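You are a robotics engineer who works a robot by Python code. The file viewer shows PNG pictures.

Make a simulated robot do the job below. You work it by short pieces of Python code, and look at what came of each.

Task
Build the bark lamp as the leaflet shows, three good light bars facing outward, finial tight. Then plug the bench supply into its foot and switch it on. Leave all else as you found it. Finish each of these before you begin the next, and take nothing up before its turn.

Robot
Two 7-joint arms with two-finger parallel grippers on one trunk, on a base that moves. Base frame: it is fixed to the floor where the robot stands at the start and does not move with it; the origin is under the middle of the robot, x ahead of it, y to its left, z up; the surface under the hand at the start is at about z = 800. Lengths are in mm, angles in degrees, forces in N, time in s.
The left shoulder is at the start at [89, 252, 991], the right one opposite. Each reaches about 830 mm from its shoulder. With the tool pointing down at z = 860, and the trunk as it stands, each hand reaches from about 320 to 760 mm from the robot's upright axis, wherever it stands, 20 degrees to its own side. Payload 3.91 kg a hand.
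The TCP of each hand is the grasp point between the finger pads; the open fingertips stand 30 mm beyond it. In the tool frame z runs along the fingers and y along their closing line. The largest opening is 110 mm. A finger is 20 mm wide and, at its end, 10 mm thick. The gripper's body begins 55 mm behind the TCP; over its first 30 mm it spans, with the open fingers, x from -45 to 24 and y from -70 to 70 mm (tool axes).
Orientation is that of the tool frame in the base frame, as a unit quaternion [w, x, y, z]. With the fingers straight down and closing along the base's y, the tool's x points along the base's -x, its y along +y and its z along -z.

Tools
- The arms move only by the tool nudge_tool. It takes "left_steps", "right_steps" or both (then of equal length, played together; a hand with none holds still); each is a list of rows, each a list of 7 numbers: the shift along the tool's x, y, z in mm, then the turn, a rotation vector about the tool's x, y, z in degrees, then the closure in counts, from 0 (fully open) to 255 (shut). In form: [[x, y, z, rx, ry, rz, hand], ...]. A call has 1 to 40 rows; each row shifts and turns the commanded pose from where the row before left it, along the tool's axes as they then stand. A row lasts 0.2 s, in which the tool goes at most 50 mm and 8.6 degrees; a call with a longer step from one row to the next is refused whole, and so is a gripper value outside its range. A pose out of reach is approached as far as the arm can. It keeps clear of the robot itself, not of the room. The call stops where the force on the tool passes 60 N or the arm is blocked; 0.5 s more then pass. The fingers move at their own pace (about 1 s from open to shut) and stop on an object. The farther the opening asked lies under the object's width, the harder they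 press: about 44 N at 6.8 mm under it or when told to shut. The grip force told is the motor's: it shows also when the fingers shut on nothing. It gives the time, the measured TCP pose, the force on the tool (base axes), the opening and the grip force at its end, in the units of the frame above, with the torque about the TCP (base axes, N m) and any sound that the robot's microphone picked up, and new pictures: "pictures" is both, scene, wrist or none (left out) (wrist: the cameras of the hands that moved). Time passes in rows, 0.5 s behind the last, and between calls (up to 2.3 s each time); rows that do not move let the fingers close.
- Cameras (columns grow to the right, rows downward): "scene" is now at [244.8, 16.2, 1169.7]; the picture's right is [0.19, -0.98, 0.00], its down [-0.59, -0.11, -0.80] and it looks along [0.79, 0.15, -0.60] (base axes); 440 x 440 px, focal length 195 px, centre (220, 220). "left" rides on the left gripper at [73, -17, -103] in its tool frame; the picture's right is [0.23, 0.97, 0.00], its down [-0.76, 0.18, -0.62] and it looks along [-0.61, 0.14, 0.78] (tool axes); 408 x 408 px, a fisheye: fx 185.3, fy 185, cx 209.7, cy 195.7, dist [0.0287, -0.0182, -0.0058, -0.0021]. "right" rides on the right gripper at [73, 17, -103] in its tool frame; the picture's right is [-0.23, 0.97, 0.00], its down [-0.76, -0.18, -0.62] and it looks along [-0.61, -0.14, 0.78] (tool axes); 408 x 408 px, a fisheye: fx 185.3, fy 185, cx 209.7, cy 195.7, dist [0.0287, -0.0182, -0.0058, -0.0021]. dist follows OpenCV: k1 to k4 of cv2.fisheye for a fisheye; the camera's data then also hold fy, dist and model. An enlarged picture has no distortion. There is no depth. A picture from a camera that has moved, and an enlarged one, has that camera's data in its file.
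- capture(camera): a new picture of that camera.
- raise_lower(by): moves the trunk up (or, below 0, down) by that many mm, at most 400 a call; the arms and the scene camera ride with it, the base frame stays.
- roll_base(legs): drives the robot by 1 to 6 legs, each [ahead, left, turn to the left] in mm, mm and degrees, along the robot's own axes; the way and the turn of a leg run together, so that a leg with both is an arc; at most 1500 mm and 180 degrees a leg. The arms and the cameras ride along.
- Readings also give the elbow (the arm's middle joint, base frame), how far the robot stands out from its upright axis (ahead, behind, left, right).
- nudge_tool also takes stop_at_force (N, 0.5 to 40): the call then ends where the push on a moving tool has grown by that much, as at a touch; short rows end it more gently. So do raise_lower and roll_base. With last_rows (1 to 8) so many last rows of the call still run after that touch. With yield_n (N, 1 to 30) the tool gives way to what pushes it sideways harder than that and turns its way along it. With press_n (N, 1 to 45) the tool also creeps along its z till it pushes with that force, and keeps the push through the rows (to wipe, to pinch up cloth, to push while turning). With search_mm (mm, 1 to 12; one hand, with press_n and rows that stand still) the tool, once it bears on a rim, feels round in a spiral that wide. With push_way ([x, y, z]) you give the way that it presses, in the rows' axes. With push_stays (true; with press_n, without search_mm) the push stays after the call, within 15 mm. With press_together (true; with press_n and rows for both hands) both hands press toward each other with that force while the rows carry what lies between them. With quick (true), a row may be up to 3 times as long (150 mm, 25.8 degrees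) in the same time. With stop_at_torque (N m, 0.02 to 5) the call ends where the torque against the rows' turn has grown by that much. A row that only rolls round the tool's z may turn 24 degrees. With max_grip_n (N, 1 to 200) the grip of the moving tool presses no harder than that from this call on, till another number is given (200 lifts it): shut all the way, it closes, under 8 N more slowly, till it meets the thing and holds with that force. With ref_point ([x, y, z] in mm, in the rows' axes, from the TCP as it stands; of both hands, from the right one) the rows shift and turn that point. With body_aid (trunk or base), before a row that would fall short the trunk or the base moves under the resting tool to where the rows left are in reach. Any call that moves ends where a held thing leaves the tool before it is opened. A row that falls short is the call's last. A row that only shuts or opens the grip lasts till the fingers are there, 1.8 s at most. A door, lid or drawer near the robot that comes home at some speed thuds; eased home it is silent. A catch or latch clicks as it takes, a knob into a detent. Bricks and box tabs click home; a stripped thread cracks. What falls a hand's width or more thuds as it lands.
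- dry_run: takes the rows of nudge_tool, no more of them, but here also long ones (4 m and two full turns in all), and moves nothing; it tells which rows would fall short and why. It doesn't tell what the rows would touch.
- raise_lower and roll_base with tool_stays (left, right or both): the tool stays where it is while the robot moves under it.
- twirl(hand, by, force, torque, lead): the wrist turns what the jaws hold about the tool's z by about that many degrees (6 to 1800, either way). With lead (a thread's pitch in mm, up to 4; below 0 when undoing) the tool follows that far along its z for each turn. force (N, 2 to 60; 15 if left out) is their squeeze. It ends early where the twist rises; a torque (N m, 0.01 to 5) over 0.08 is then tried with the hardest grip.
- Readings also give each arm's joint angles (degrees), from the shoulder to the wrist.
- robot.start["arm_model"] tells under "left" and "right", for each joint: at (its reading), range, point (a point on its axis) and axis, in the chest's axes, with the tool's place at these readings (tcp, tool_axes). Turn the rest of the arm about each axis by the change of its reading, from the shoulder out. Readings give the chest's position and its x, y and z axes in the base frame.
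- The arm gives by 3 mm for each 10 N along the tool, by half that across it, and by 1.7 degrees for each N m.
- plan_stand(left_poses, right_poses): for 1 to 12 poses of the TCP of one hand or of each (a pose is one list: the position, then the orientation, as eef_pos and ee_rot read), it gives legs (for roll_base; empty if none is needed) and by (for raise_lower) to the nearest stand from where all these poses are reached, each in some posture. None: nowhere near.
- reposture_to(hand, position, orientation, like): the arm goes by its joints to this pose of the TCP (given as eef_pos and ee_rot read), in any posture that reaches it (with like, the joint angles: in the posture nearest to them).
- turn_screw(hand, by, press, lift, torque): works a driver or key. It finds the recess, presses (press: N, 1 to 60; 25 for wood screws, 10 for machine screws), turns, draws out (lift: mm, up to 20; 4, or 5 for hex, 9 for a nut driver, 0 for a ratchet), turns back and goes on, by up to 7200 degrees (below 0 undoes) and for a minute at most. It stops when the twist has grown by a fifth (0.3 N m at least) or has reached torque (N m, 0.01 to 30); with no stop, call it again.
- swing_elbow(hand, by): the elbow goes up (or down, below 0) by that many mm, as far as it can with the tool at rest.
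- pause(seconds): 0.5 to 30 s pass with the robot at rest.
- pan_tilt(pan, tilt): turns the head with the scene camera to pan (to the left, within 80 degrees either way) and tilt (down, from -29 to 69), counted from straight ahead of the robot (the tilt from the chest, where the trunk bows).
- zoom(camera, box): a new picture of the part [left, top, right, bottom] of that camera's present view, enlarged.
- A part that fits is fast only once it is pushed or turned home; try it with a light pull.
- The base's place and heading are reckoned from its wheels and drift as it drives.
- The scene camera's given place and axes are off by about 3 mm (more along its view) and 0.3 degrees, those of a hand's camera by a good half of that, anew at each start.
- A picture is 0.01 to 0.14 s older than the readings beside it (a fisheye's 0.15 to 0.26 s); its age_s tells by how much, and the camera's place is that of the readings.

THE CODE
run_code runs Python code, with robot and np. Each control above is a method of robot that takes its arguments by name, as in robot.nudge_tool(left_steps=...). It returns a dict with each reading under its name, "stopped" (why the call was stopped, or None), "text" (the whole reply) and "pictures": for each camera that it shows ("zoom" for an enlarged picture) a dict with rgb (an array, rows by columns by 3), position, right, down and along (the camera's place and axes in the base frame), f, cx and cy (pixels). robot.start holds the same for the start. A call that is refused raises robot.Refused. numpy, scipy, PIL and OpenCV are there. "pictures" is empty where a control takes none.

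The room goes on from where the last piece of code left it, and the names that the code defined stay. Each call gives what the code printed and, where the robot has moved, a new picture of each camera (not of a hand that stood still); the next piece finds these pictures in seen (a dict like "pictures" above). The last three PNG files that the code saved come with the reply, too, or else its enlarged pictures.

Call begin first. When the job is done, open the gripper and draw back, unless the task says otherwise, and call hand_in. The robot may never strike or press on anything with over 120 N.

Request:
begin()

```text
The code runs in /workdir/runs/start0.
t: 0.0
left_eef_pos: [430.9, 288.7, 1068.1]
left_ee_rot: [-0.001, -0.001, 1.0, 0.0]
left_wrist_force: [-0.8, -0.2, 0.2]
left_torque: [-0.03, -0.01, 0.03]
left_width: 110.0
left_gripper_force: 0.0
left_joint angles: [14.5, 132.2, 49.1, 105.8, 132.8, -95.6, 44.0]
left_elbow: [195.8, 482.6, 1205.3]
right_eef_pos: [417.8, -107.4, 1066.0]
right_ee_rot: [-0.001, 0.002, 1.0, 0.0]
right_wrist_force: [-0.9, 0.3, 0.8]
right_torque: [0.02, -0.02, -0.04]
right_width: 110.0
right_gripper_force: 0.0
right_joint angles: [147.1, 26.7, -67.3, 102.7, -62.0, 115.2, -93.6]
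right_elbow: [373.1, -377.3, 1112.0]
trunk travel left (down, up): [-250.0, 264.0]
robot x, y, heading: [0.5, -2.3, -0.1]
stands out: [483.0, 321.0, 564.0, 448.0]
chest position: [72.8, -0.7, 1003.4]
chest axes: [[0.8068, 0.0, -0.5908], [0.0, 1.0, 0.0], [0.5908, 0.0, 0.8068]]
head pan, tilt: [10.7, 36.6]
at 0 s; pictures: scene, right, left
```

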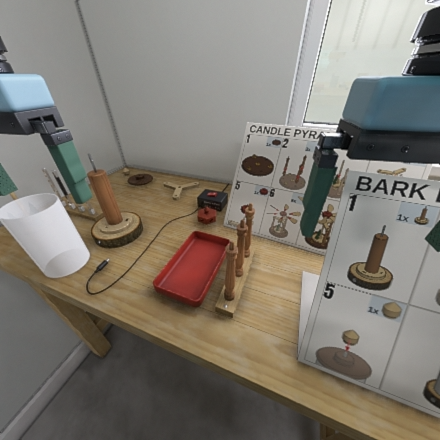

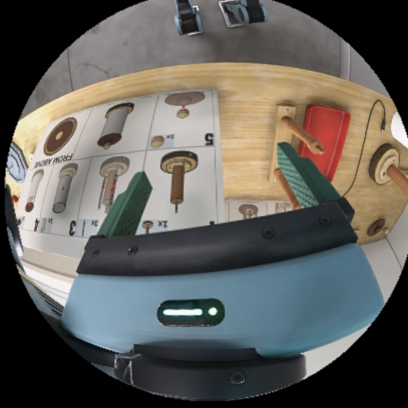

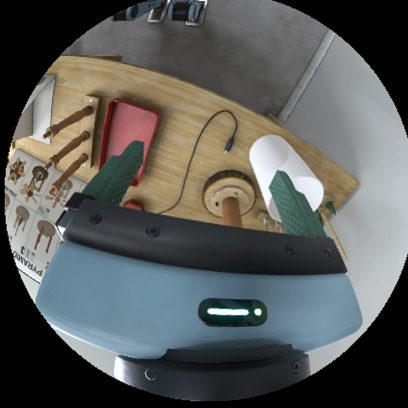

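```python
import numpy as np, os, json
from PIL import Image
print(robot.start.keys())
print(robot.start["arm_model"])
def save(p, name):
    Image.fromarray(p['rgb']).save(name)
r = robot.zoom(camera="scene", box=[0,130,150,280]); print(r['text']); print({k:v for k,v in r['pictures']['zoom'].items() if k!='rgb'}, r['pictures']['zoom']['rgb'].shape)
save(r['pictures']['zoom'],'a.png')
r = robot.zoom(camera="scene", box=[110,140,260,290]); save(r['pictures']['zoom'],'b.png')
r = robot.zoom(camera="right", box=[10,70,230,290]); save(r['pictures']['zoom'],'c.png')
```

```text
dict_keys(['stopped', 'text', 't', 'left_eef_pos', 'left_ee_rot', 'left_wrist_force', 'left_torque', 'left_width', 'left_gripper_force', 'left_joint angles', 'left_elbow', 'right_eef_pos', 'right_ee_rot', 'right_wrist_force', 'right_torque', 'right_width', 'right_gripper_force', 'right_joint angles', 'right_elbow', 'trunk travel left (down, up)', 'robot x, y, heading', 'stands out', 'chest position', 'chest axes', 'head pan, tilt', 'pictures', 'arm_model'])
{'left': {'at': [14.54, 132.2, 49.09, 105.77, 132.8, -95.62, 43.97], 'range': [[-66.0, 170.0], [-23.0, 147.0], [-147.0, 147.0], [2.0, 144.0], [-164.0, 164.0], [-115.0, 115.0], [-172.0, 172.0]], 'point': [[20.0, 182.0, 0.0], [20.0, 252.0, 0.0], [3.2, 326.0, 64.9], [-21.3, 483.3, 237.6], [29.0, 432.7, 311.6], [137.7, 288.6, 416.7], [170.2, 288.6, 372.3]], 'axis': [[0.0, -1.0, 0.0], [0.968, 0.0, 0.2511], [0.1687, -0.7408, -0.6502], [0.8534, 0.4399, -0.2798], [-0.5205, 0.6899, -0.5031], [-0.5591, -0.7207, -0.4098], [-0.5912, 0.0001, 0.8065]], 'slides': [False, False, False, False, False, False, False], 'tcp': [250.0, 288.6, 263.4], 'tool_axes': [[-0.8065, -0.0014, -0.5912], [-0.0011, 1.0, -0.0009], [0.5912, -0.0001, -0.8065]]}, 'right': {'at': [147.13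, 26.68, -67.28, 102.74, -62.03, 115.16, -93.55], 'range': [[-66.0, 170.0], [-23.0, 147.0], [-147.0, 147.0], [2.0, 144.0], [-164.0, 164.0], [-115.0, 115.0], [-172.0, 172.0]], 'point': [[20.0, -182.0, 0.0], [20.0, -252.0, 0.0], [68.4, -296.8, 74.9], [178.4, -376.7, 266.5], [171.9, -295.6, 329.3], [129.2, -107.0, 408.3], [161.7, -107.0, 363.9]], 'axis': [[0.0, -1.0, 0.0], [0.8399, 0.0, -0.5427], [0.4849, -0.449, 0.7505], [-0.8689, -0.3451, 0.355], [-0.2041, 0.9029, 0.3782], [-0.8058, 0.0644, -0.5887], [0.5899, 0.0007, -0.8075]], 'slides': [False, False, False, False, False, False, False], 'tcp': [241.3, -106.9, 254.9], 'tool_axes': [[-0.8075, 0.0025, -0.5899], [0.0016, 1.0, 0.002], [0.5899, 0.0007, -0.8075]]}}
2.93 times; it has an f, cx and cy of its own
{'position': array([ 244.8,   16.2, 1169.7]), 'right': array([ 0.1858, -0.9826,  0.    ]), 'down': array([-0.5856, -0.1107, -0.803 ]), 'along': array([ 0.789 ,  0.1492, -0.596 ]), 'f': 572.9, 'cx': 645.3, 'cy': 264.0, 'age_s': 0.025} (440, 440, 3)
at 0 s; pictures: a.png, b.png, c.png
```

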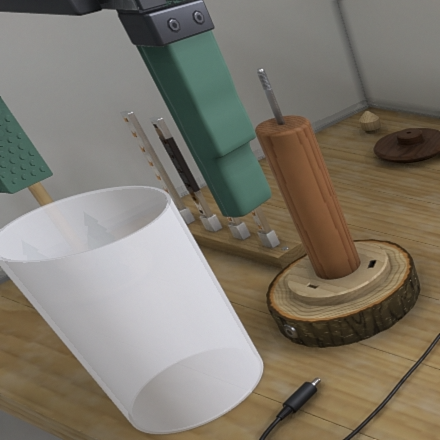

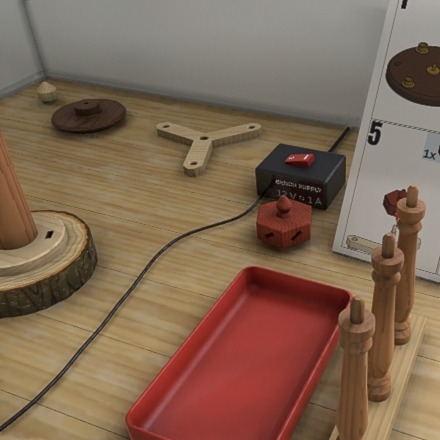

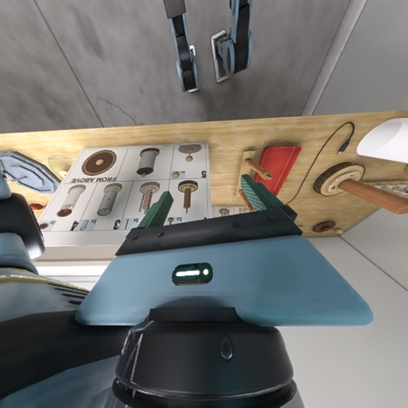

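```python
r = robot.pan_tilt(pan=-35, tilt=35); print(r['text']); save(r['pictures']['scene'],'a.png')
r = robot.zoom(camera="right", box=[20,80,130,190]); save(r['pictures']['zoom'],'b.png')
r = robot.zoom(camera="right", box=[100,80,230,240]); save(r['pictures']['zoom'],'c.png')
```

```text
t: 1.5
left_eef_pos: [430.9, 288.7, 1068.1]
left_ee_rot: [-0.001, -0.001, 1.0, 0.0]
left_wrist_force: [-0.1, -0.5, -0.1]
left_torque: [-0.01, 0.02, 0.01]
left_width: 110.0
left_gripper_force: 0.1
left_joint angles: [14.5, 132.2, 49.1, 105.8, 132.8, -95.6, 44.0]
left_elbow: [195.8, 482.6, 1205.3]
right_eef_pos: [417.8, -107.4, 1066.0]
right_ee_rot: [-0.001, 0.002, 1.0, 0.0]
right_wrist_force: [-0.5, 0.5, -0.6]
right_torque: [0.01, 0.01, 0.05]
right_width: 110.0
right_gripper_force: 0.1
right_joint angles: [147.1, 26.7, -67.3, 102.7, -62.0, 115.2, -93.5]
right_elbow: [373.1, -377.3, 1112.0]
trunk travel left (down, up): [-250.0, 264.0]
robot x, y, heading: [0.5, -2.3, -0.1]
stands out: [483.0, 321.0, 564.0, 448.0]
chest position: [72.8, -0.7, 1003.4]
chest axes: [[0.8068, 0.0, -0.5908], [0.0, 1.0, 0.0], [0.5908, 0.0, 0.8068]]
head pan, tilt: [-35.0, 35.0]
at 2 s; pictures: scene, a.png, b.png, c.png
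```

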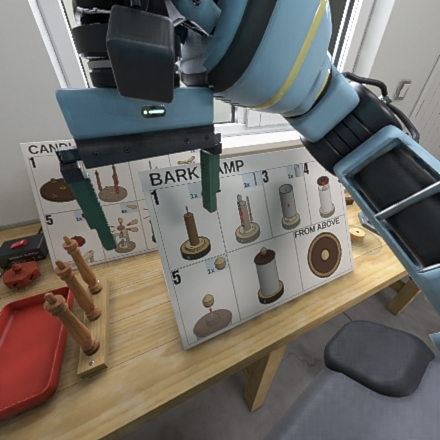

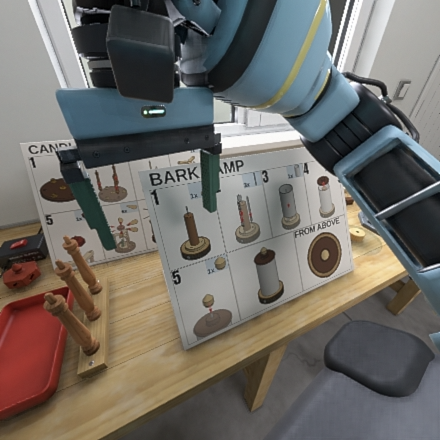

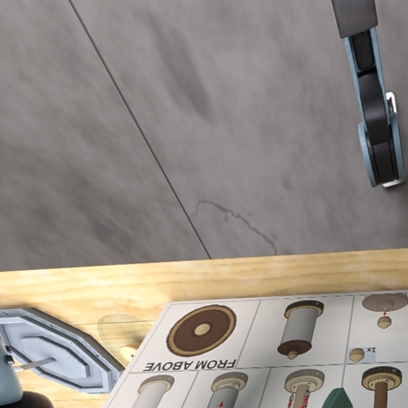

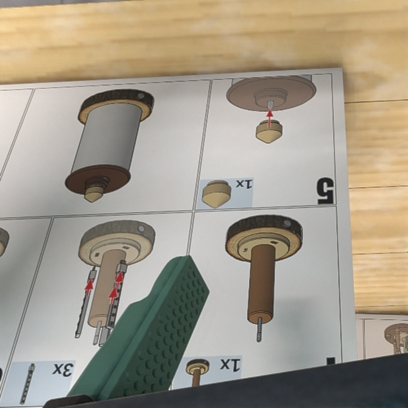

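```python
def Z(cam, box, name=None, up=2):
    r = robot.zoom(camera=cam, box=box); p=r['pictures']['zoom']
    if name:
        im=Image.fromarray(p['rgb'])
        if up!=1: im=im.resize((im.width*up,im.height*up),Image.LANCZOS)
        im.save(name)
    return p
Z("scene",[195,165,285,255],'a.png');Z("scene",[265,155,355,245],'b.png');Z("scene",[240,210,360,330],'c.png')
```

```text
at 2 s; pictures: a.png, b.png, c.png
```

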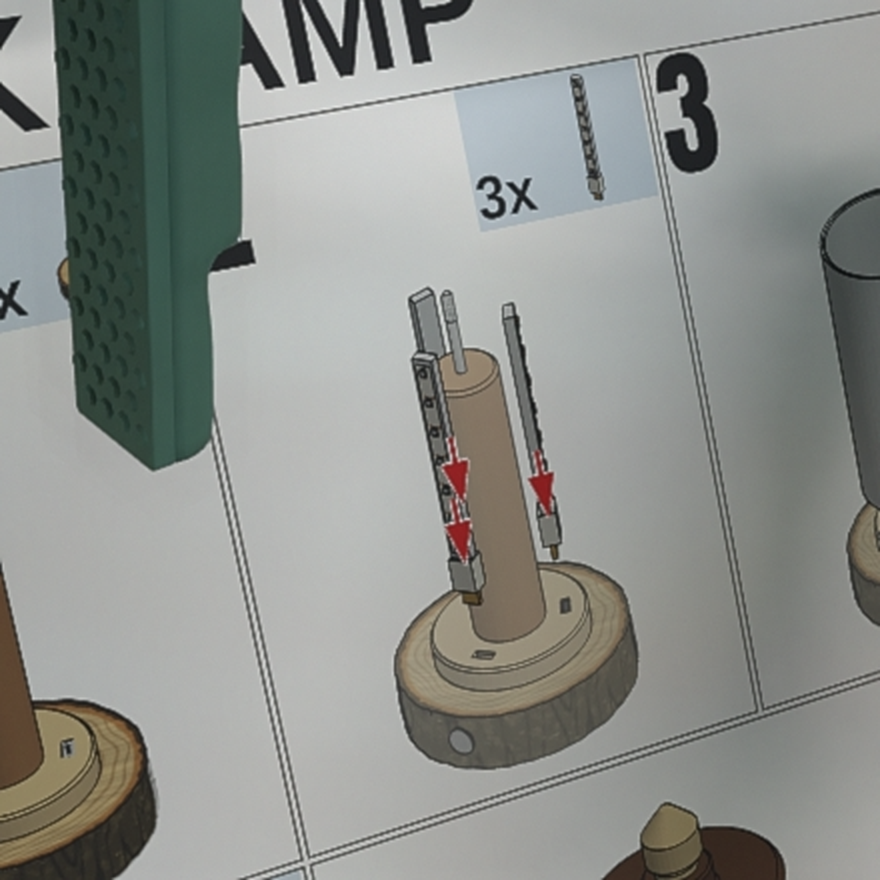

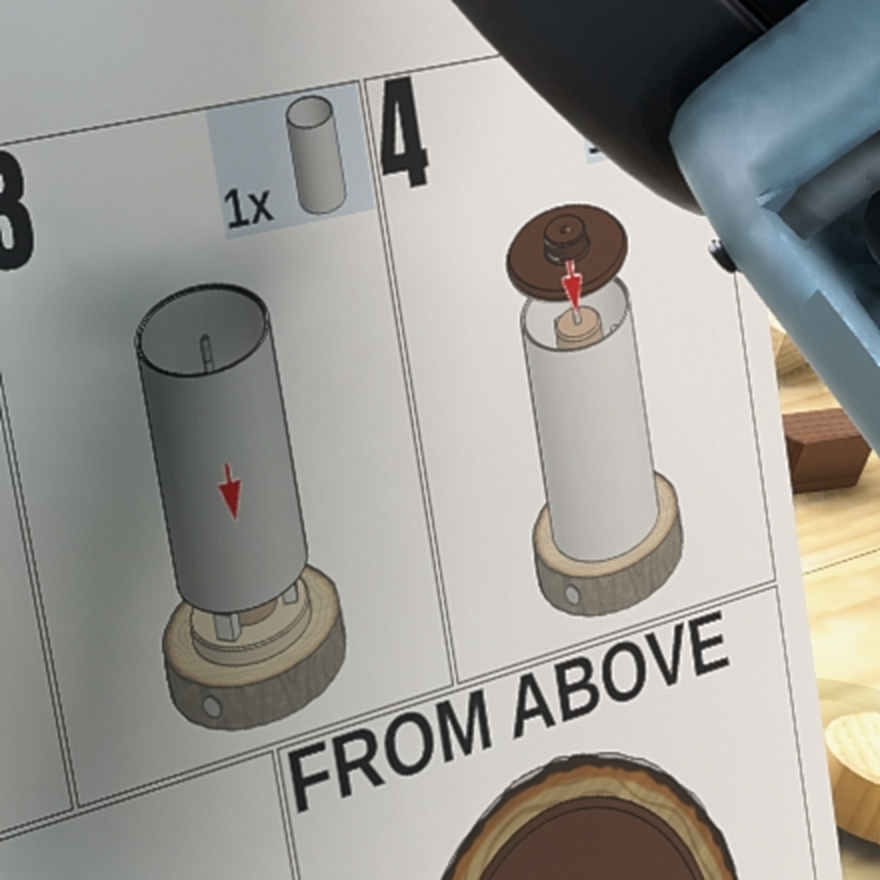

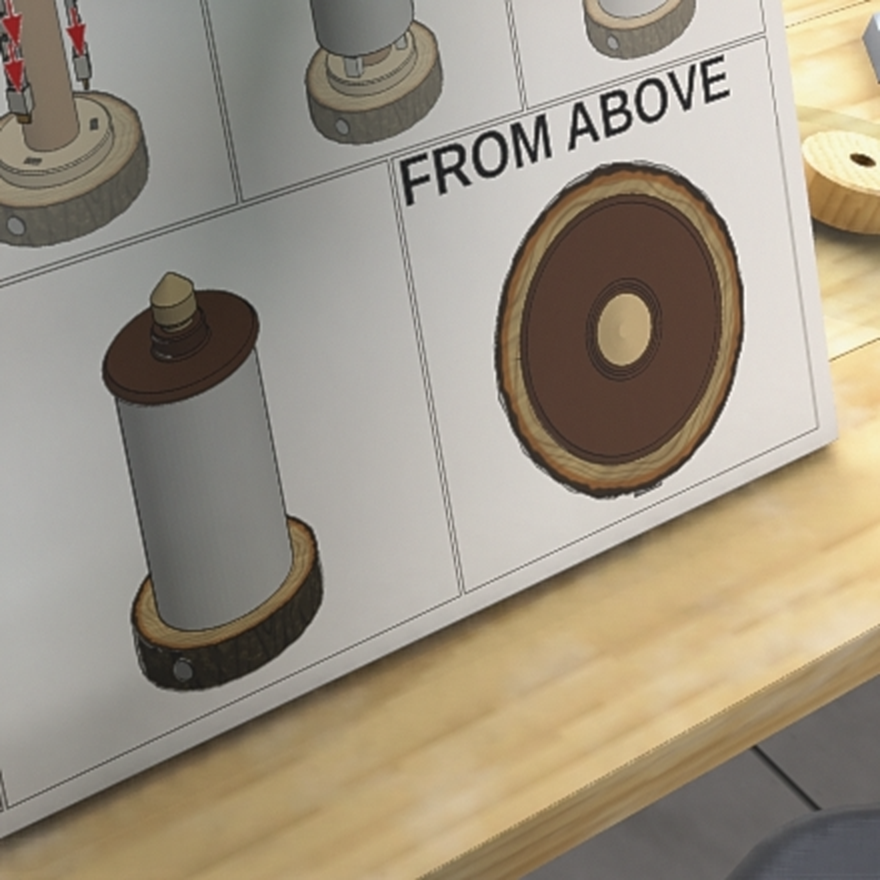

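```python
Z("scene",[145,175,235,265],'a.png');Z("scene",[160,250,255,345],'b.png')
r = robot.pan_tilt(pan=45, tilt=40); save(r['pictures']['scene'],'c.png')
```

```text
at 3 s; pictures: scene, a.png, b.png, c.png
```

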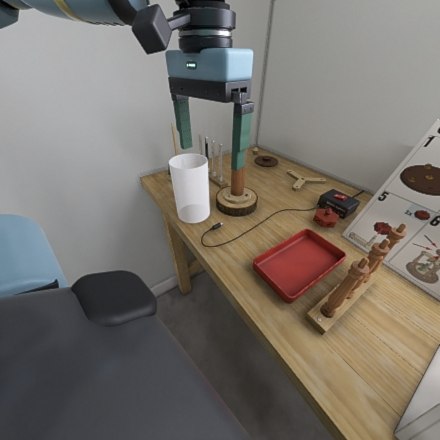

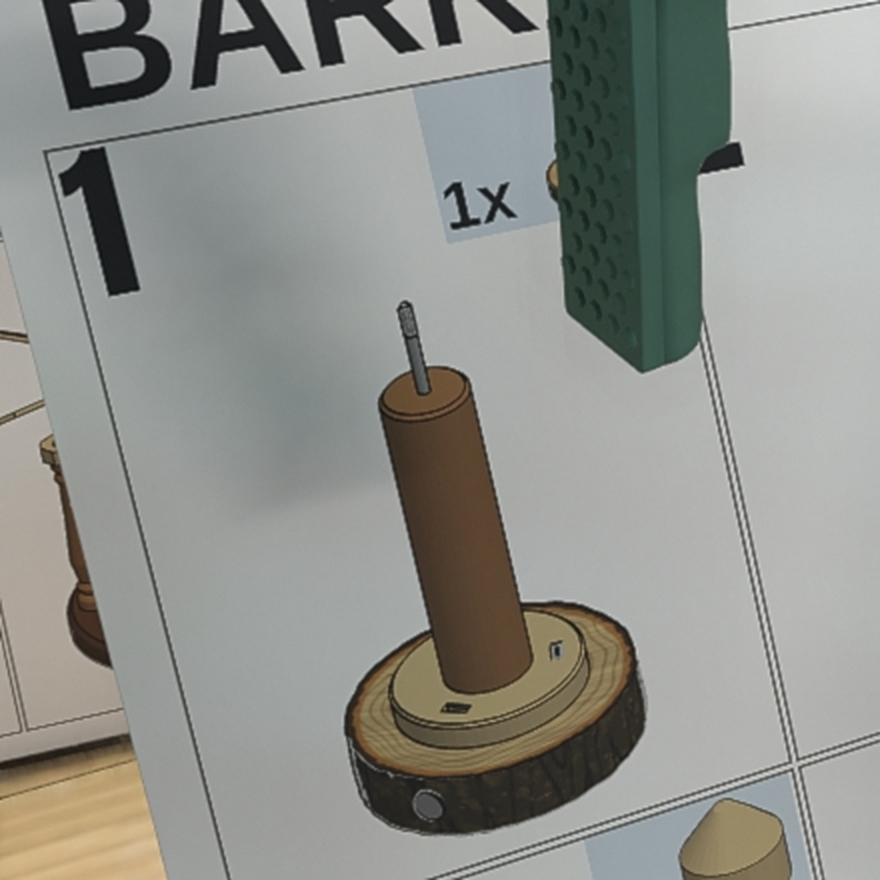

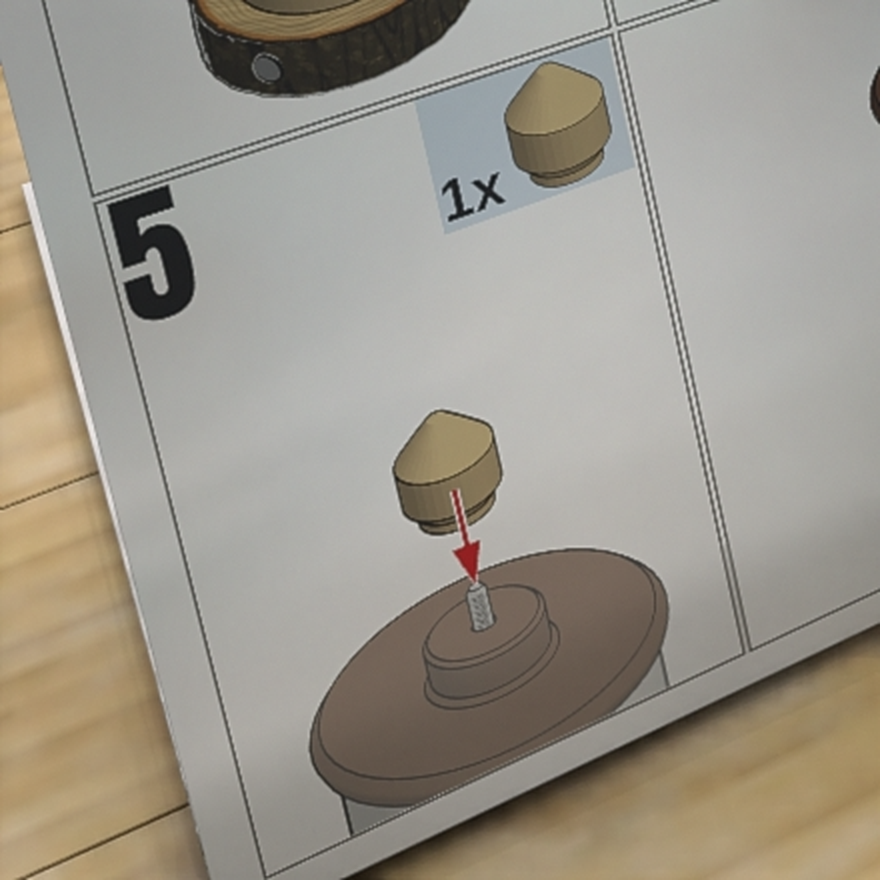

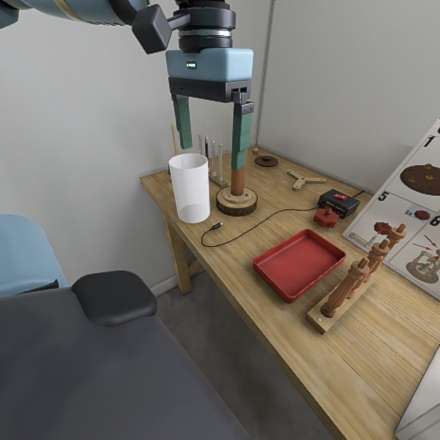

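```python
p1=Z("scene",[160,115,240,195],'a.png');p2=Z("scene",[195,160,275,240],'b.png');p3=Z("left",[230,140,380,290],'c.png')
from scipy.spatial.transform import Rotation as Rot
import cv2
def ray(p,u,v):
    if 'dist' in p and p.get('model')=='fisheye':
        K=np.array([[p['f'],0,p['cx']],[0,p.get('fy',p['f']),p['cy']],[0,0,1]])
        xy=cv2.fisheye.undistortPoints(np.array([[[u,v]]],float),K,np.array(p['dist'],float))[0,0]
    else:
        xy=[(u-p['cx'])/p['f'],(v-p['cy'])/p['f']]
    d=xy[0]*np.array(p['right'])+xy[1]*np.array(p['down'])+np.array(p['along'])
    return np.array(p['position']),d/np.linalg.norm(d)
def onz(p,u,v,z):
    o,d=ray(p,u,v); return o+d*(z-o[2])/d[2]
def proj(p,X):
    d=np.array(X,float)-p['position']; x=d@p['right'];y=d@p['down'];z=d@p['along']
    if p.get('model')=='fisheye':
        r=np.hypot(x,y);th=np.arctan2(r,z);k=p['dist'];td=th*(1+k[0]*th**2+k[1]*th**4+k[2]*th**6+k[3]*th**8)
        return np.array([p['f']*td*x/r+p['cx'],p['fy']*td*y/r+p['cy']])
    return np.array([p['f']*x/z+p['cx'],p['f']*y/z+p['cy']])
def tri(rays):
    A=np.zeros((3,3));b=np.zeros(3)
    for o,d in rays:
        M=np.eye(3)-np.outer(d,d);A+=M;b+=M@o
    X=np.linalg.solve(A,b)
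    return X,[round(float(np.linalg.norm(np.cross(X-o,d))),2) for o,d in rays]
np.set_printoptions(precision=2,suppress=True)
print({k:v for k,v in robot.start['pictures']['left'].items() if k!='rgb'})
print({k:v for k,v in p3.items() if k!='rgb'})
s=seen['scene']
for n,(u,v) in dict(foot=(237,208),shade=(193,213),lid=(266,161),finial=(256,153),plug=(217,227),supply=(338,207),corner=(141,178),edge=(330,425),back=(255,147)).items(): print(n,onz(s,u,v,800))
```

```text
{'position': array([ 358.5,  271.8, 1171. ]), 'right': array([-0.23,  0.97, -0.  ]), 'down': array([0.76, 0.18, 0.62]), 'along': array([ 0.61,  0.14, -0.78]), 'f': 185.3, 'cx': 209.7, 'cy': 195.7, 'fy': 185.0, 'dist': array([ 0.03, -0.02, -0.01, -0.  ]), 'model': 'fisheye', 'age_s': 0.188}
{'position': array([ 358.5,  271.8, 1171. ]), 'right': array([-0.23,  0.97, -0.  ]), 'down': array([0.76, 0.18, 0.62]), 'along': array([ 0.61,  0.14, -0.78]), 'f': 286.7, 'cx': -31.9, 'cy': 146.0, 'age_s': 0.176}
foot [604.86 369.22 800.  ]
shade [491.67 446.87 800.  ]
lid [966.34 510.87 800.  ]
finial [1011.03  600.37  800.  ]
plug [498.77 350.31 800.  ]
supply [833.24 147.53 800.  ]
corner [488.81 762.86 800.  ]
edge [335.36 -24.62 800.  ]
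back [1073.62  653.77  800.  ]
at 3 s; pictures: a.png, b.png, c.png
```

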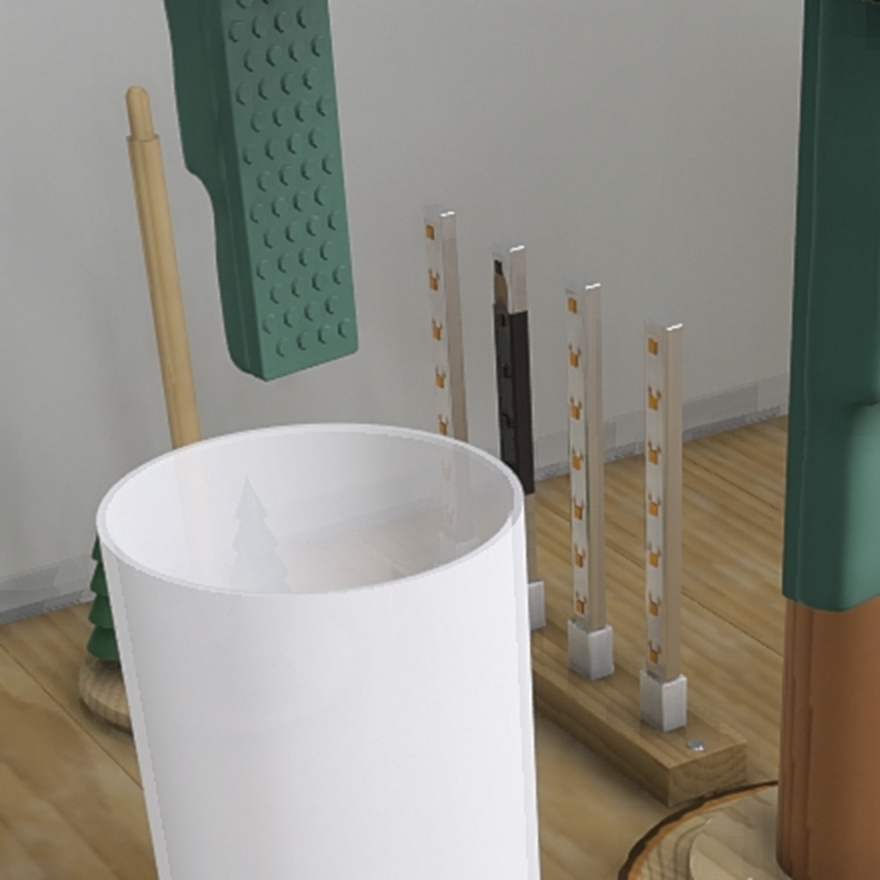

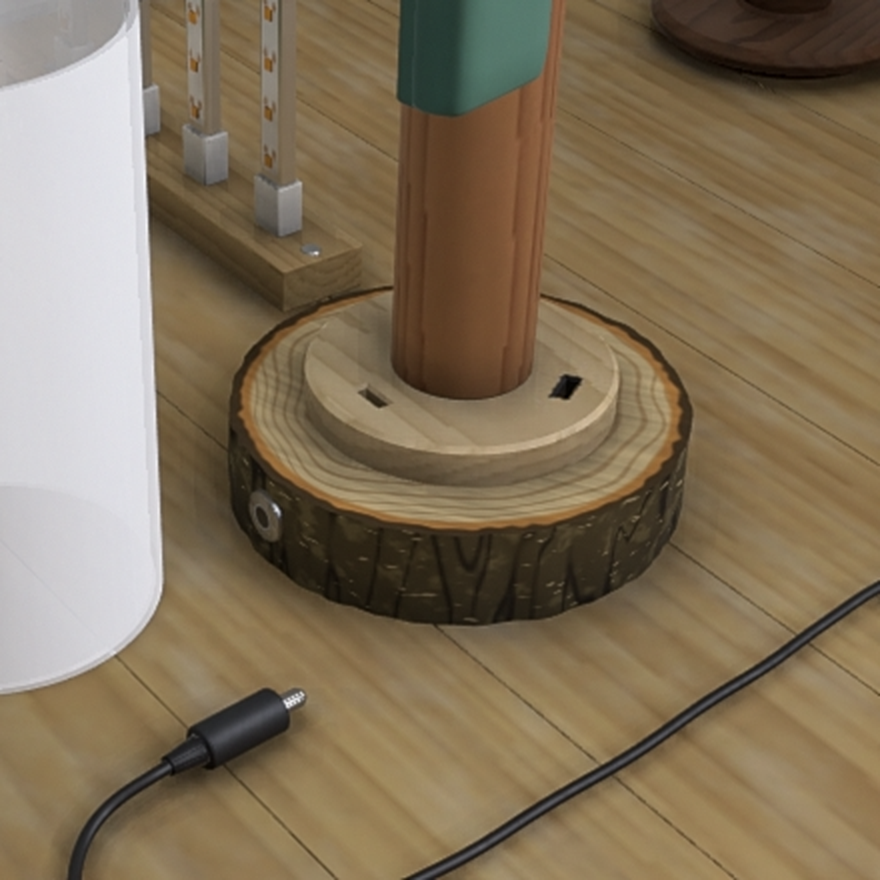

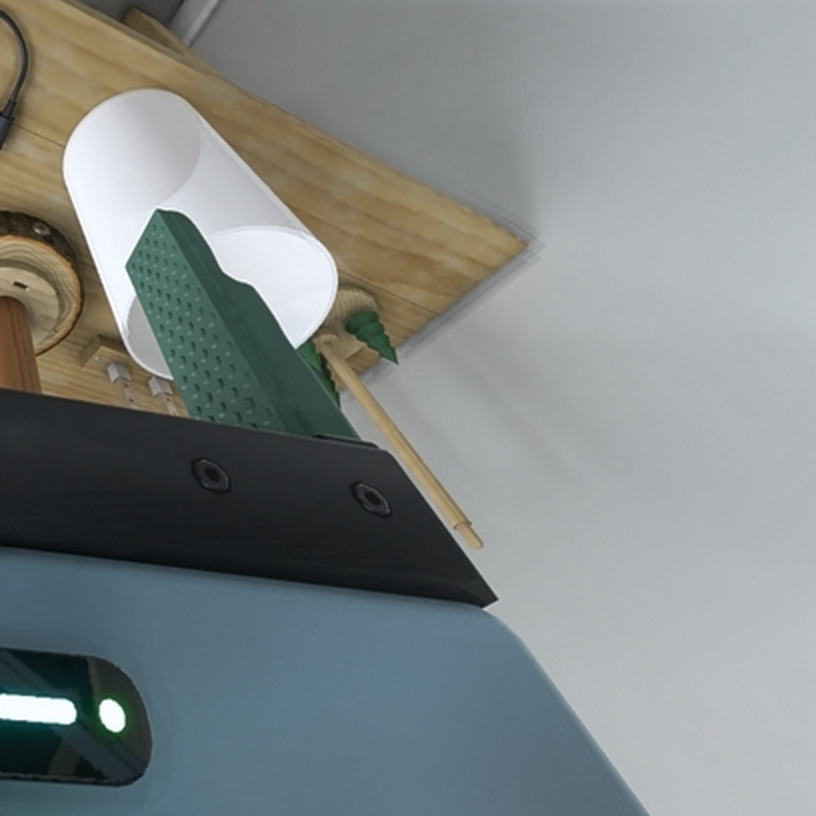

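```python
ST={}
def upd(r):
    for k,v in r.items():
        if k not in('pictures','text'): ST[k]=v
    return r
upd(robot.start)
def q2R(q): return Rot.from_quat([q[1],q[2],q[3],q[0]])
def R2q(R):
    q=R.as_quat(); return [float(q[3]),float(q[0]),float(q[1]),float(q[2])]
def pose(h): return np.array(ST[h+'_eef_pos'],float), q2R(ST[h+'_ee_rot'])
R0=q2R([0,0,1,0])
def Rdown(yaw=0,pitch=0,roll=0):
    # yaw about base z; pitch>0 : fingers point forward (away from the robot)
    return Rot.from_euler('z',yaw,degrees=True)*Rot.from_euler('y',-pitch,degrees=True)*Rot.from_euler('x',roll,degrees=True)*R0
GR={'left':0,'right':0}
def rows_between(p0,Ra,p1,Rb,g,step=40,astep=7.5,n=None):
    p1=np.array(p1,float)
    rv=(Ra.inv()*Rb).as_rotvec(); ang=np.degrees(np.linalg.norm(rv))
    if n is None: n=max(1,int(np.ceil(max(np.linalg.norm(p1-p0)/step,ang/astep))))
    rows=[];R=Ra
    for i in range(n):
        d=R.inv().apply((p1-p0)/n)
        rows.append([float(x) for x in d]+[float(x) for x in np.degrees(rv/n)]+[int(g)])
        R=R*Rot.from_rotvec(rv/n)
    return rows
def brief(r,h):
    p,R=pose(h)
    print(h,'t',r.get('t'),'pos',p,'z',R.apply([0,0,1]).round(3),'yaw %.1f'%np.degrees(np.arctan2(*(R.apply([0,1,0])[[0,1]]*[-1,1]))),'F',r.get(h+'_wrist_force'),'T',r.get(h+'_torque'),'w',r.get(h+'_width'),'g',r.get(h+'_gripper_force'),'elb',r.get(h+'_elbow'),'stopped:',r.get('stopped'))
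    for l in r['text'].split('\n'):
        k=l.split(':')[0]
        if k not in r and l.strip(): print('   >',l)
        elif 'sound' in k: print('   >',l)
def path_rows(h,wps,g=None,step=40,astep=7.5):
    p,R=pose(h); rows=[]
    g=GR[h] if g is None else g
    for (p1,R1) in wps:
        p1=p if p1 is None else np.array(p1,float); R1=R if R1 is None else R1
        rows+=rows_between(p,R,p1,R1,g,step,astep); p,R=p1,R1
    return rows
def go(h,p1=None,R1=None,g=None,step=40,astep=7.5,hold=0,quiet=False,**kw):
    if g is not None: GR[h]=g
    rows=path_rows(h,[(p1,R1)],GR[h],step,astep)+[[0,0,0,0,0,0,int(GR[h])]]*hold
    r=upd(robot.nudge_tool(**{h+'_steps':rows},**kw))
    if not quiet: brief(r,h)
    return r
def dry(h,wps):
    r=robot.dry_run(**{h+'_steps':path_rows(h,wps,None,400,40)}); print(r['text']); return r
def PS(h,poses):
    r=robot.plan_stand(**{h+'_poses':[list(map(float,p))+R2q(R) for p,R in poses]}); print(r['text'] if r else r); return r
PS('left',[([1011,600,840],Rdown(0))])
PS('left',[([1011,600,840],Rdown(30))])
PS('left',[([966,511,845],Rdown(20))])
PS('left',[([1011,600,830],Rdown(20,30))])
dry('left',[([600,450,1130],Rdown(0))])
```

```text
legs: [[375.0, 225.0, 0.0], [0.0, 0.0, -30.0]]
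by: 200.0
legs: [[375.0, 225.0, 0.0], [0.0, 0.0, -30.0]]
by: 200.0
legs: [[300.0, 225.0, 0.0], [0.0, 0.0, -30.0]]
by: 100.0
legs: [[300.0, 225.0, 0.0], [0.0, 0.0, -15.0]]
by: 100.0
left hand would fall short: row 1 (row 1: joint 2, 6 at its end (1 is at the shoulder); short by 9.0 mm and 0.0 degrees; another posture of the arm reaches the last pose; with body_aid the robot looks for a place from which the rows are in reach)
at 3 s; pictures: scene
```

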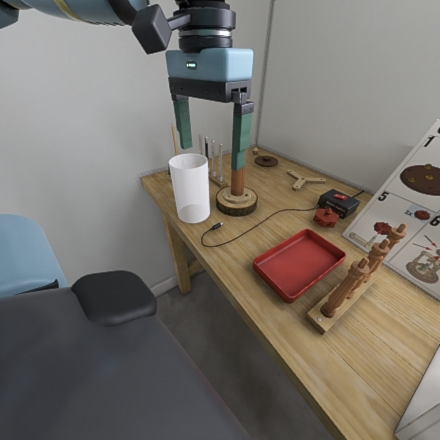

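```python
pa=Z("right",[120,0,330,120],'a.png');pb=Z("left",[80,0,290,120],'b.png')
r=upd(robot.pan_tilt(pan=20,tilt=69)); save(r['pictures']['scene'],'c.png')
```

```text
at 5 s; pictures: scene, a.png, b.png, c.png
```

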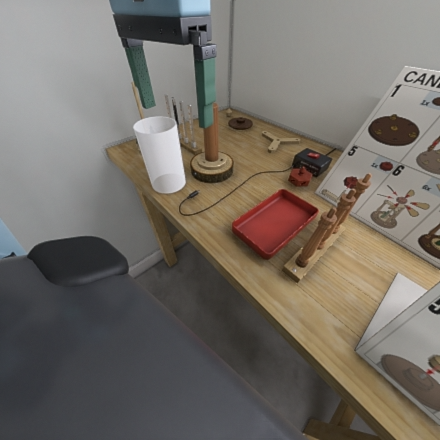

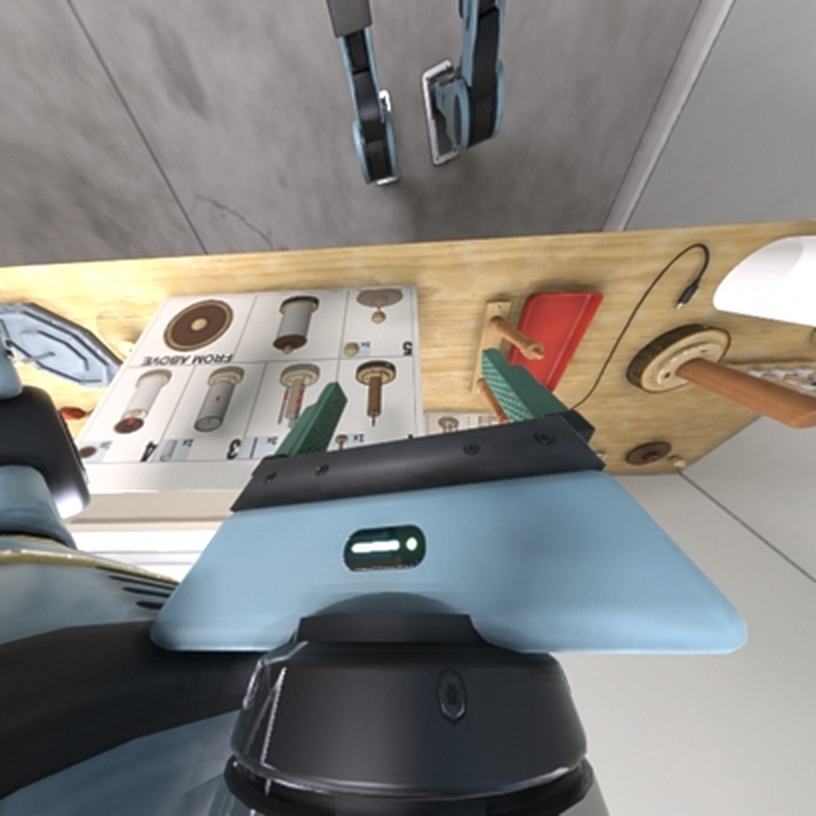

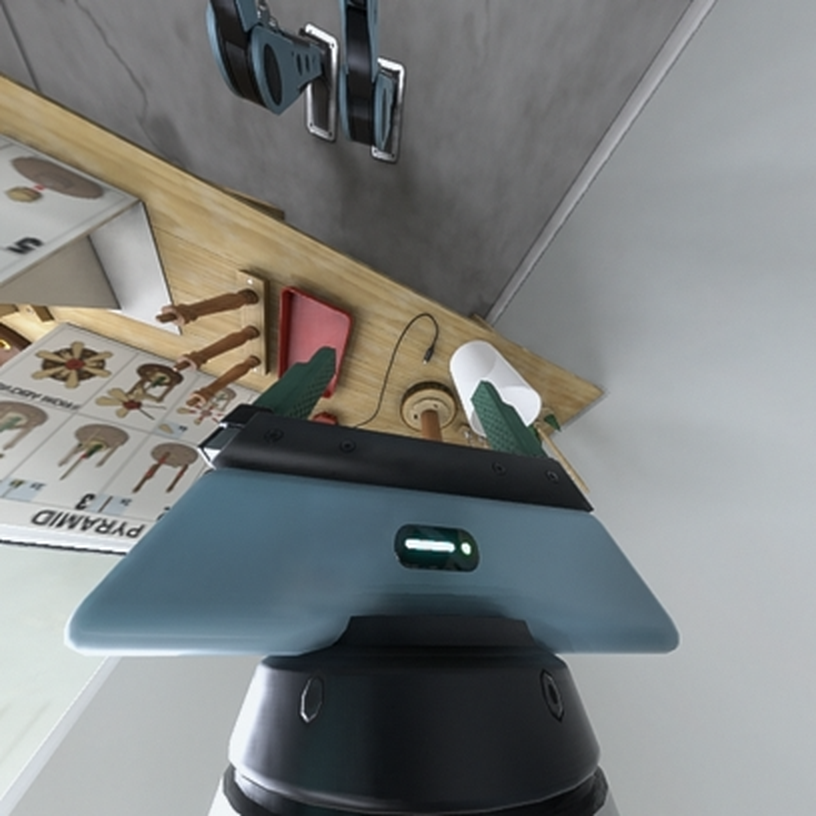

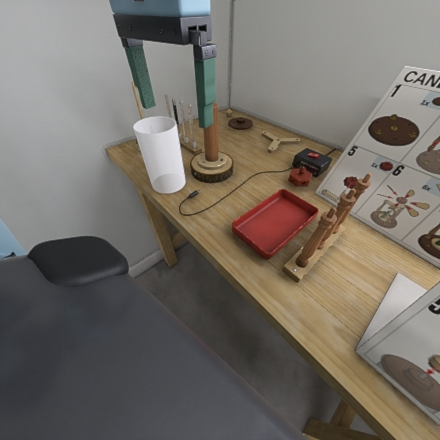

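```python
r=upd(robot.pan_tilt(pan=42,tilt=35)); S1=r['pictures']['scene']
A1=Z("scene",[160,110,290,240],'a.png')
r=upd(robot.raise_lower(by=130)); print(r['text'])
S2=robot.capture(camera='scene')['pictures']['scene']
save(S2,'b.png')
```

```text
t: 7.9
left_eef_pos: [430.2, 289.6, 1196.2]
left_ee_rot: [0.0, -0.001, 1.0, -0.001]
left_wrist_force: [-0.2, -0.1, 0.1]
left_torque: [-0.02, 0.0, -0.01]
left_width: 110.0
left_gripper_force: 0.1
left_joint angles: [10.3, 138.8, 40.1, 100.8, 137.1, -91.4, 37.0]
left_elbow: [174.7, 457.9, 1358.1]
right_eef_pos: [418.7, -107.0, 1194.6]
right_ee_rot: [-0.004, 0.001, 1.0, 0.001]
right_wrist_force: [0.0, -0.6, -0.4]
right_torque: [0.03, 0.01, -0.01]
right_width: 110.0
right_gripper_force: 0.1
right_joint angles: [140.9, 25.8, -69.6, 97.5, -63.4, 115.4, -98.4]
right_elbow: [355.3, -373.8, 1242.7]
trunk travel left (down, up): [-380.0, 134.0]
robot x, y, heading: [0.6, -2.3, -0.1]
stands out: [482.0, 298.0, 538.0, 444.0]
chest position: [51.3, -0.4, 1124.2]
chest axes: [[0.8774, 0.0, -0.4798], [0.0, 1.0, 0.0], [0.4798, 0.0, 0.8774]]
head pan, tilt: [41.9, 35.0]
at 8 s; pictures: scene, right, left, a.png, b.png
```

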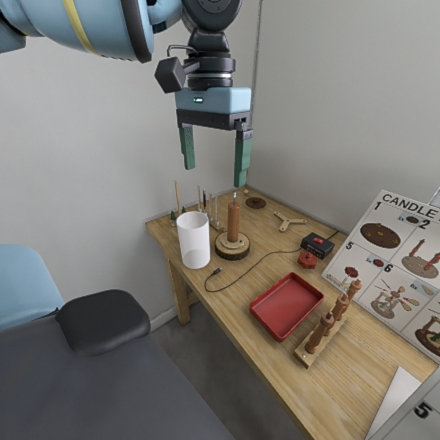

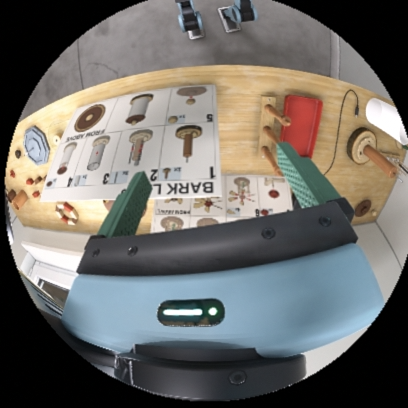

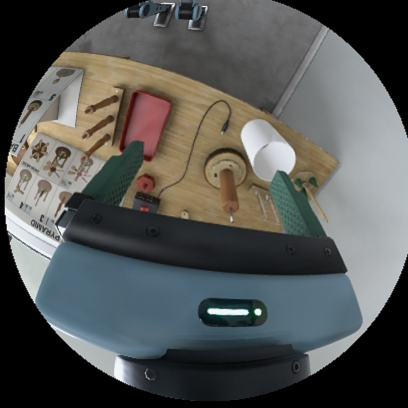

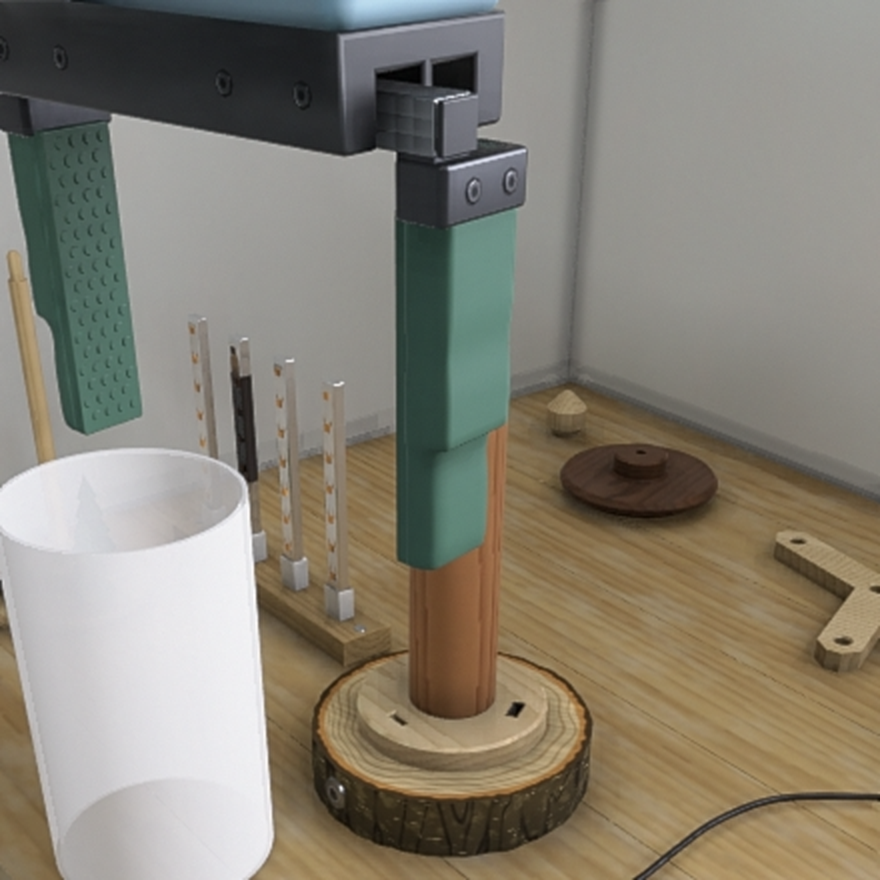

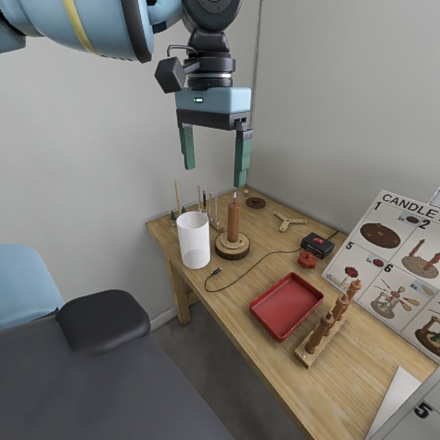

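```python
A2=Z("scene",[160,165,280,285],'a.png')
A3=Z("left",[205,120,315,230],'b.png')
A4=Z("right",[345,110,408,230],'c.png')
```

```text
at 8 s; pictures: a.png, b.png, c.png
```

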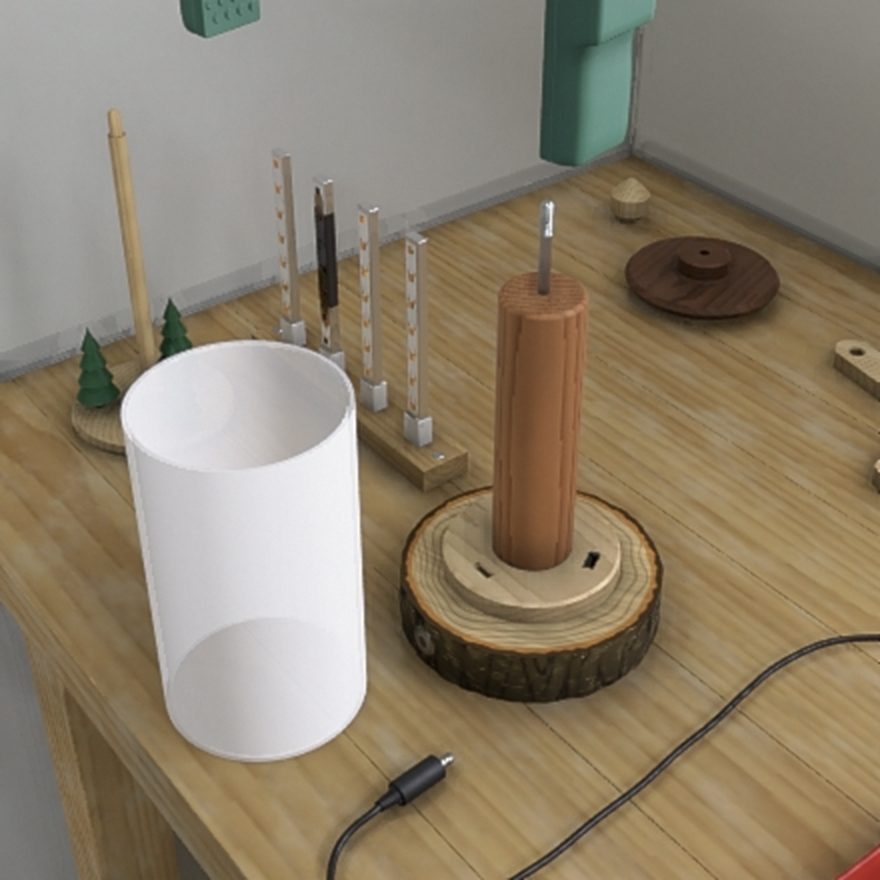

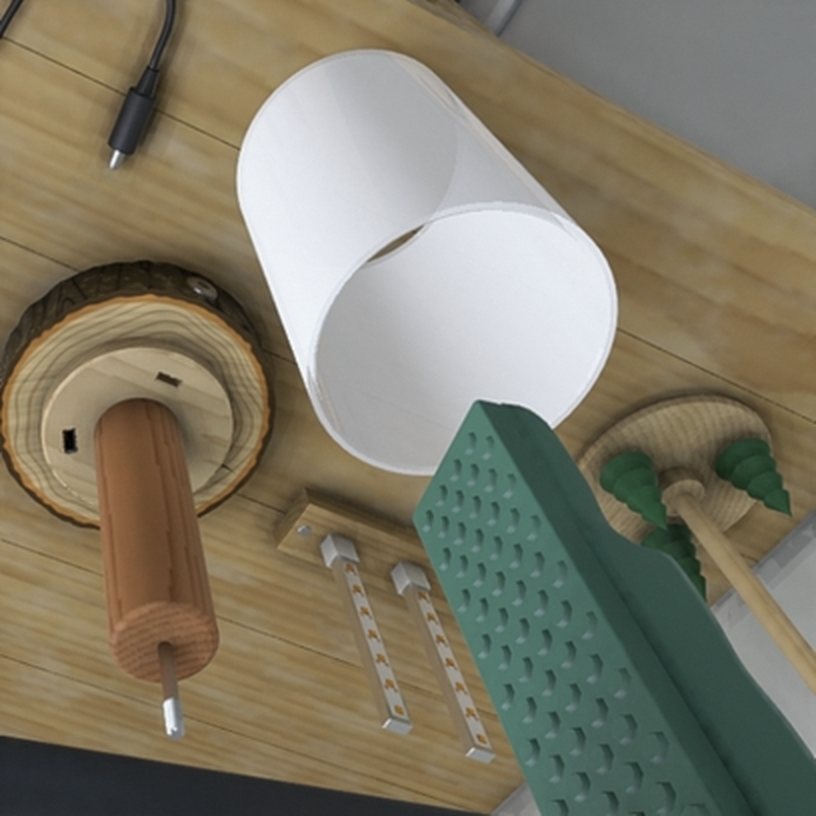

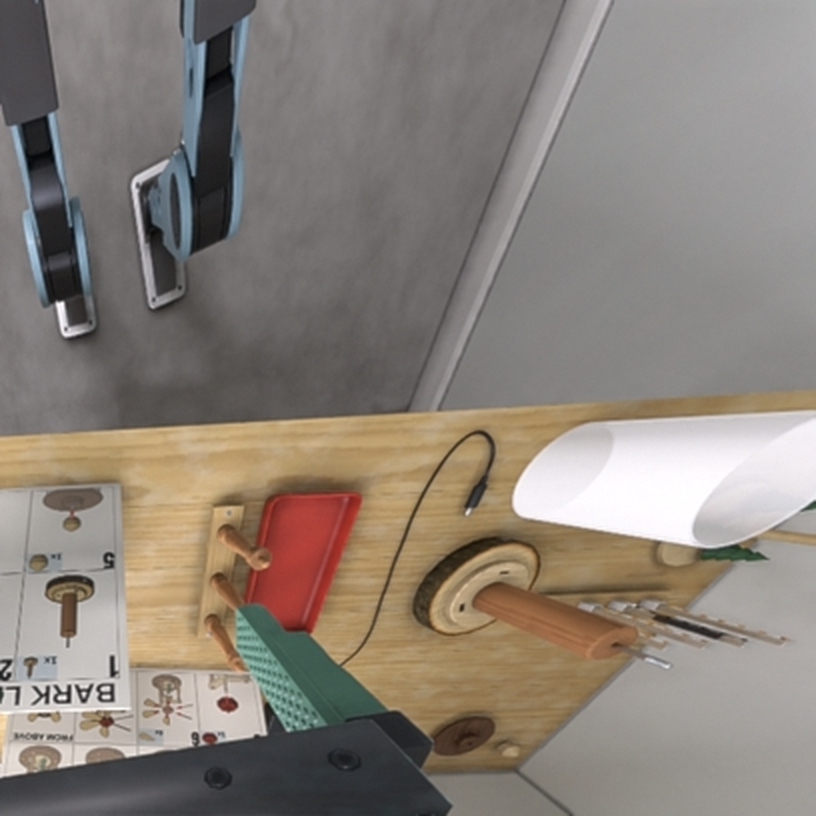

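```python
def ry(p,u,v,up=2): return ray(p,(u+0.5)/up-0.5,(v+0.5)/up-0.5)
def T(name,*obs):
    X,e=tri([ry(*o) for o in obs]); print(name,X,e); return X
T('rodtip',(A2,547,203),(A3,175,735),(A4,670,666))
T('rodbase',(A2,544,292),(A3,164,646),(A4,617,645))
T('slotA',(A2,484,570),(A3,168,379),(A4,495,569),(A1,399,718))
T('slotB',(A2,591,560),(A3,70,440),(A4,462,607),(A1,515,709))
T('bar1top',(A2,417,235),(A3,397,727),(A1,334,382))
T('bar2top',(A2,369,207),(A3,480,756),(A1,285,360))
T('bar4top',(A2,282,152),(A1,197,318),(A4,786,640))
T('plugtip',(A2,451,759),(A3,114,166),(A4,467,515))
T('socket',(A2,423,641),(A3,202,287),(A1,335,796))
T('rackscrew',(A2,439,456),(A3,304,530),(A1,360,629))
T('finial',(A2,632,178),(A1,568,391),(A4,519,751))
T('lidhole',(A2,704,253),(A1,640,452),(A4,472,739))
for n,(u,v) in dict(a=(265,688),).items(): print(onz(A2,u/2,v/2,800))
print(onz(A2,240/2,405/2,960))
```

```text
rodtip [ 622.29  384.49 1031.48] [4.03, 2.89, 1.59]
rodbase [621.3  383.77 989.72] [4.05, 2.21, 2.58]
slotA [593.46 391.54 837.29] [2.28, 3.75, 5.19, 3.11]
slotB [633.   356.75 842.05] [2.5, 3.53, 2.02, 2.16]
bar1top [681.33 515.18 943.39] [2.21, 4.08, 1.9]
bar2top [691.88 561.1  940.96] [2.38, 4.38, 2.09]
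bar4top [702.71 646.34 942.98] [0.77, 0.44, 1.03]
plugtip [518.63 346.18 806.46] [3.57, 2.01, 2.56]
socket [558.51 399.7  812.02] [2.15, 3.94, 1.81]
rackscrew [675.91 495.17 811.19] [2.21, 4.32, 2.22]
finial [993.22 593.19 836.71] [0.69, 1.98, 1.72]
lidhole [942.34 496.37 831.46] [0.32, 0.83, 0.9]
[491.86 443.67 800.  ]
[497.31 448.52 960.  ]
at 8 s; pictures: none, as the robot has not moved
```

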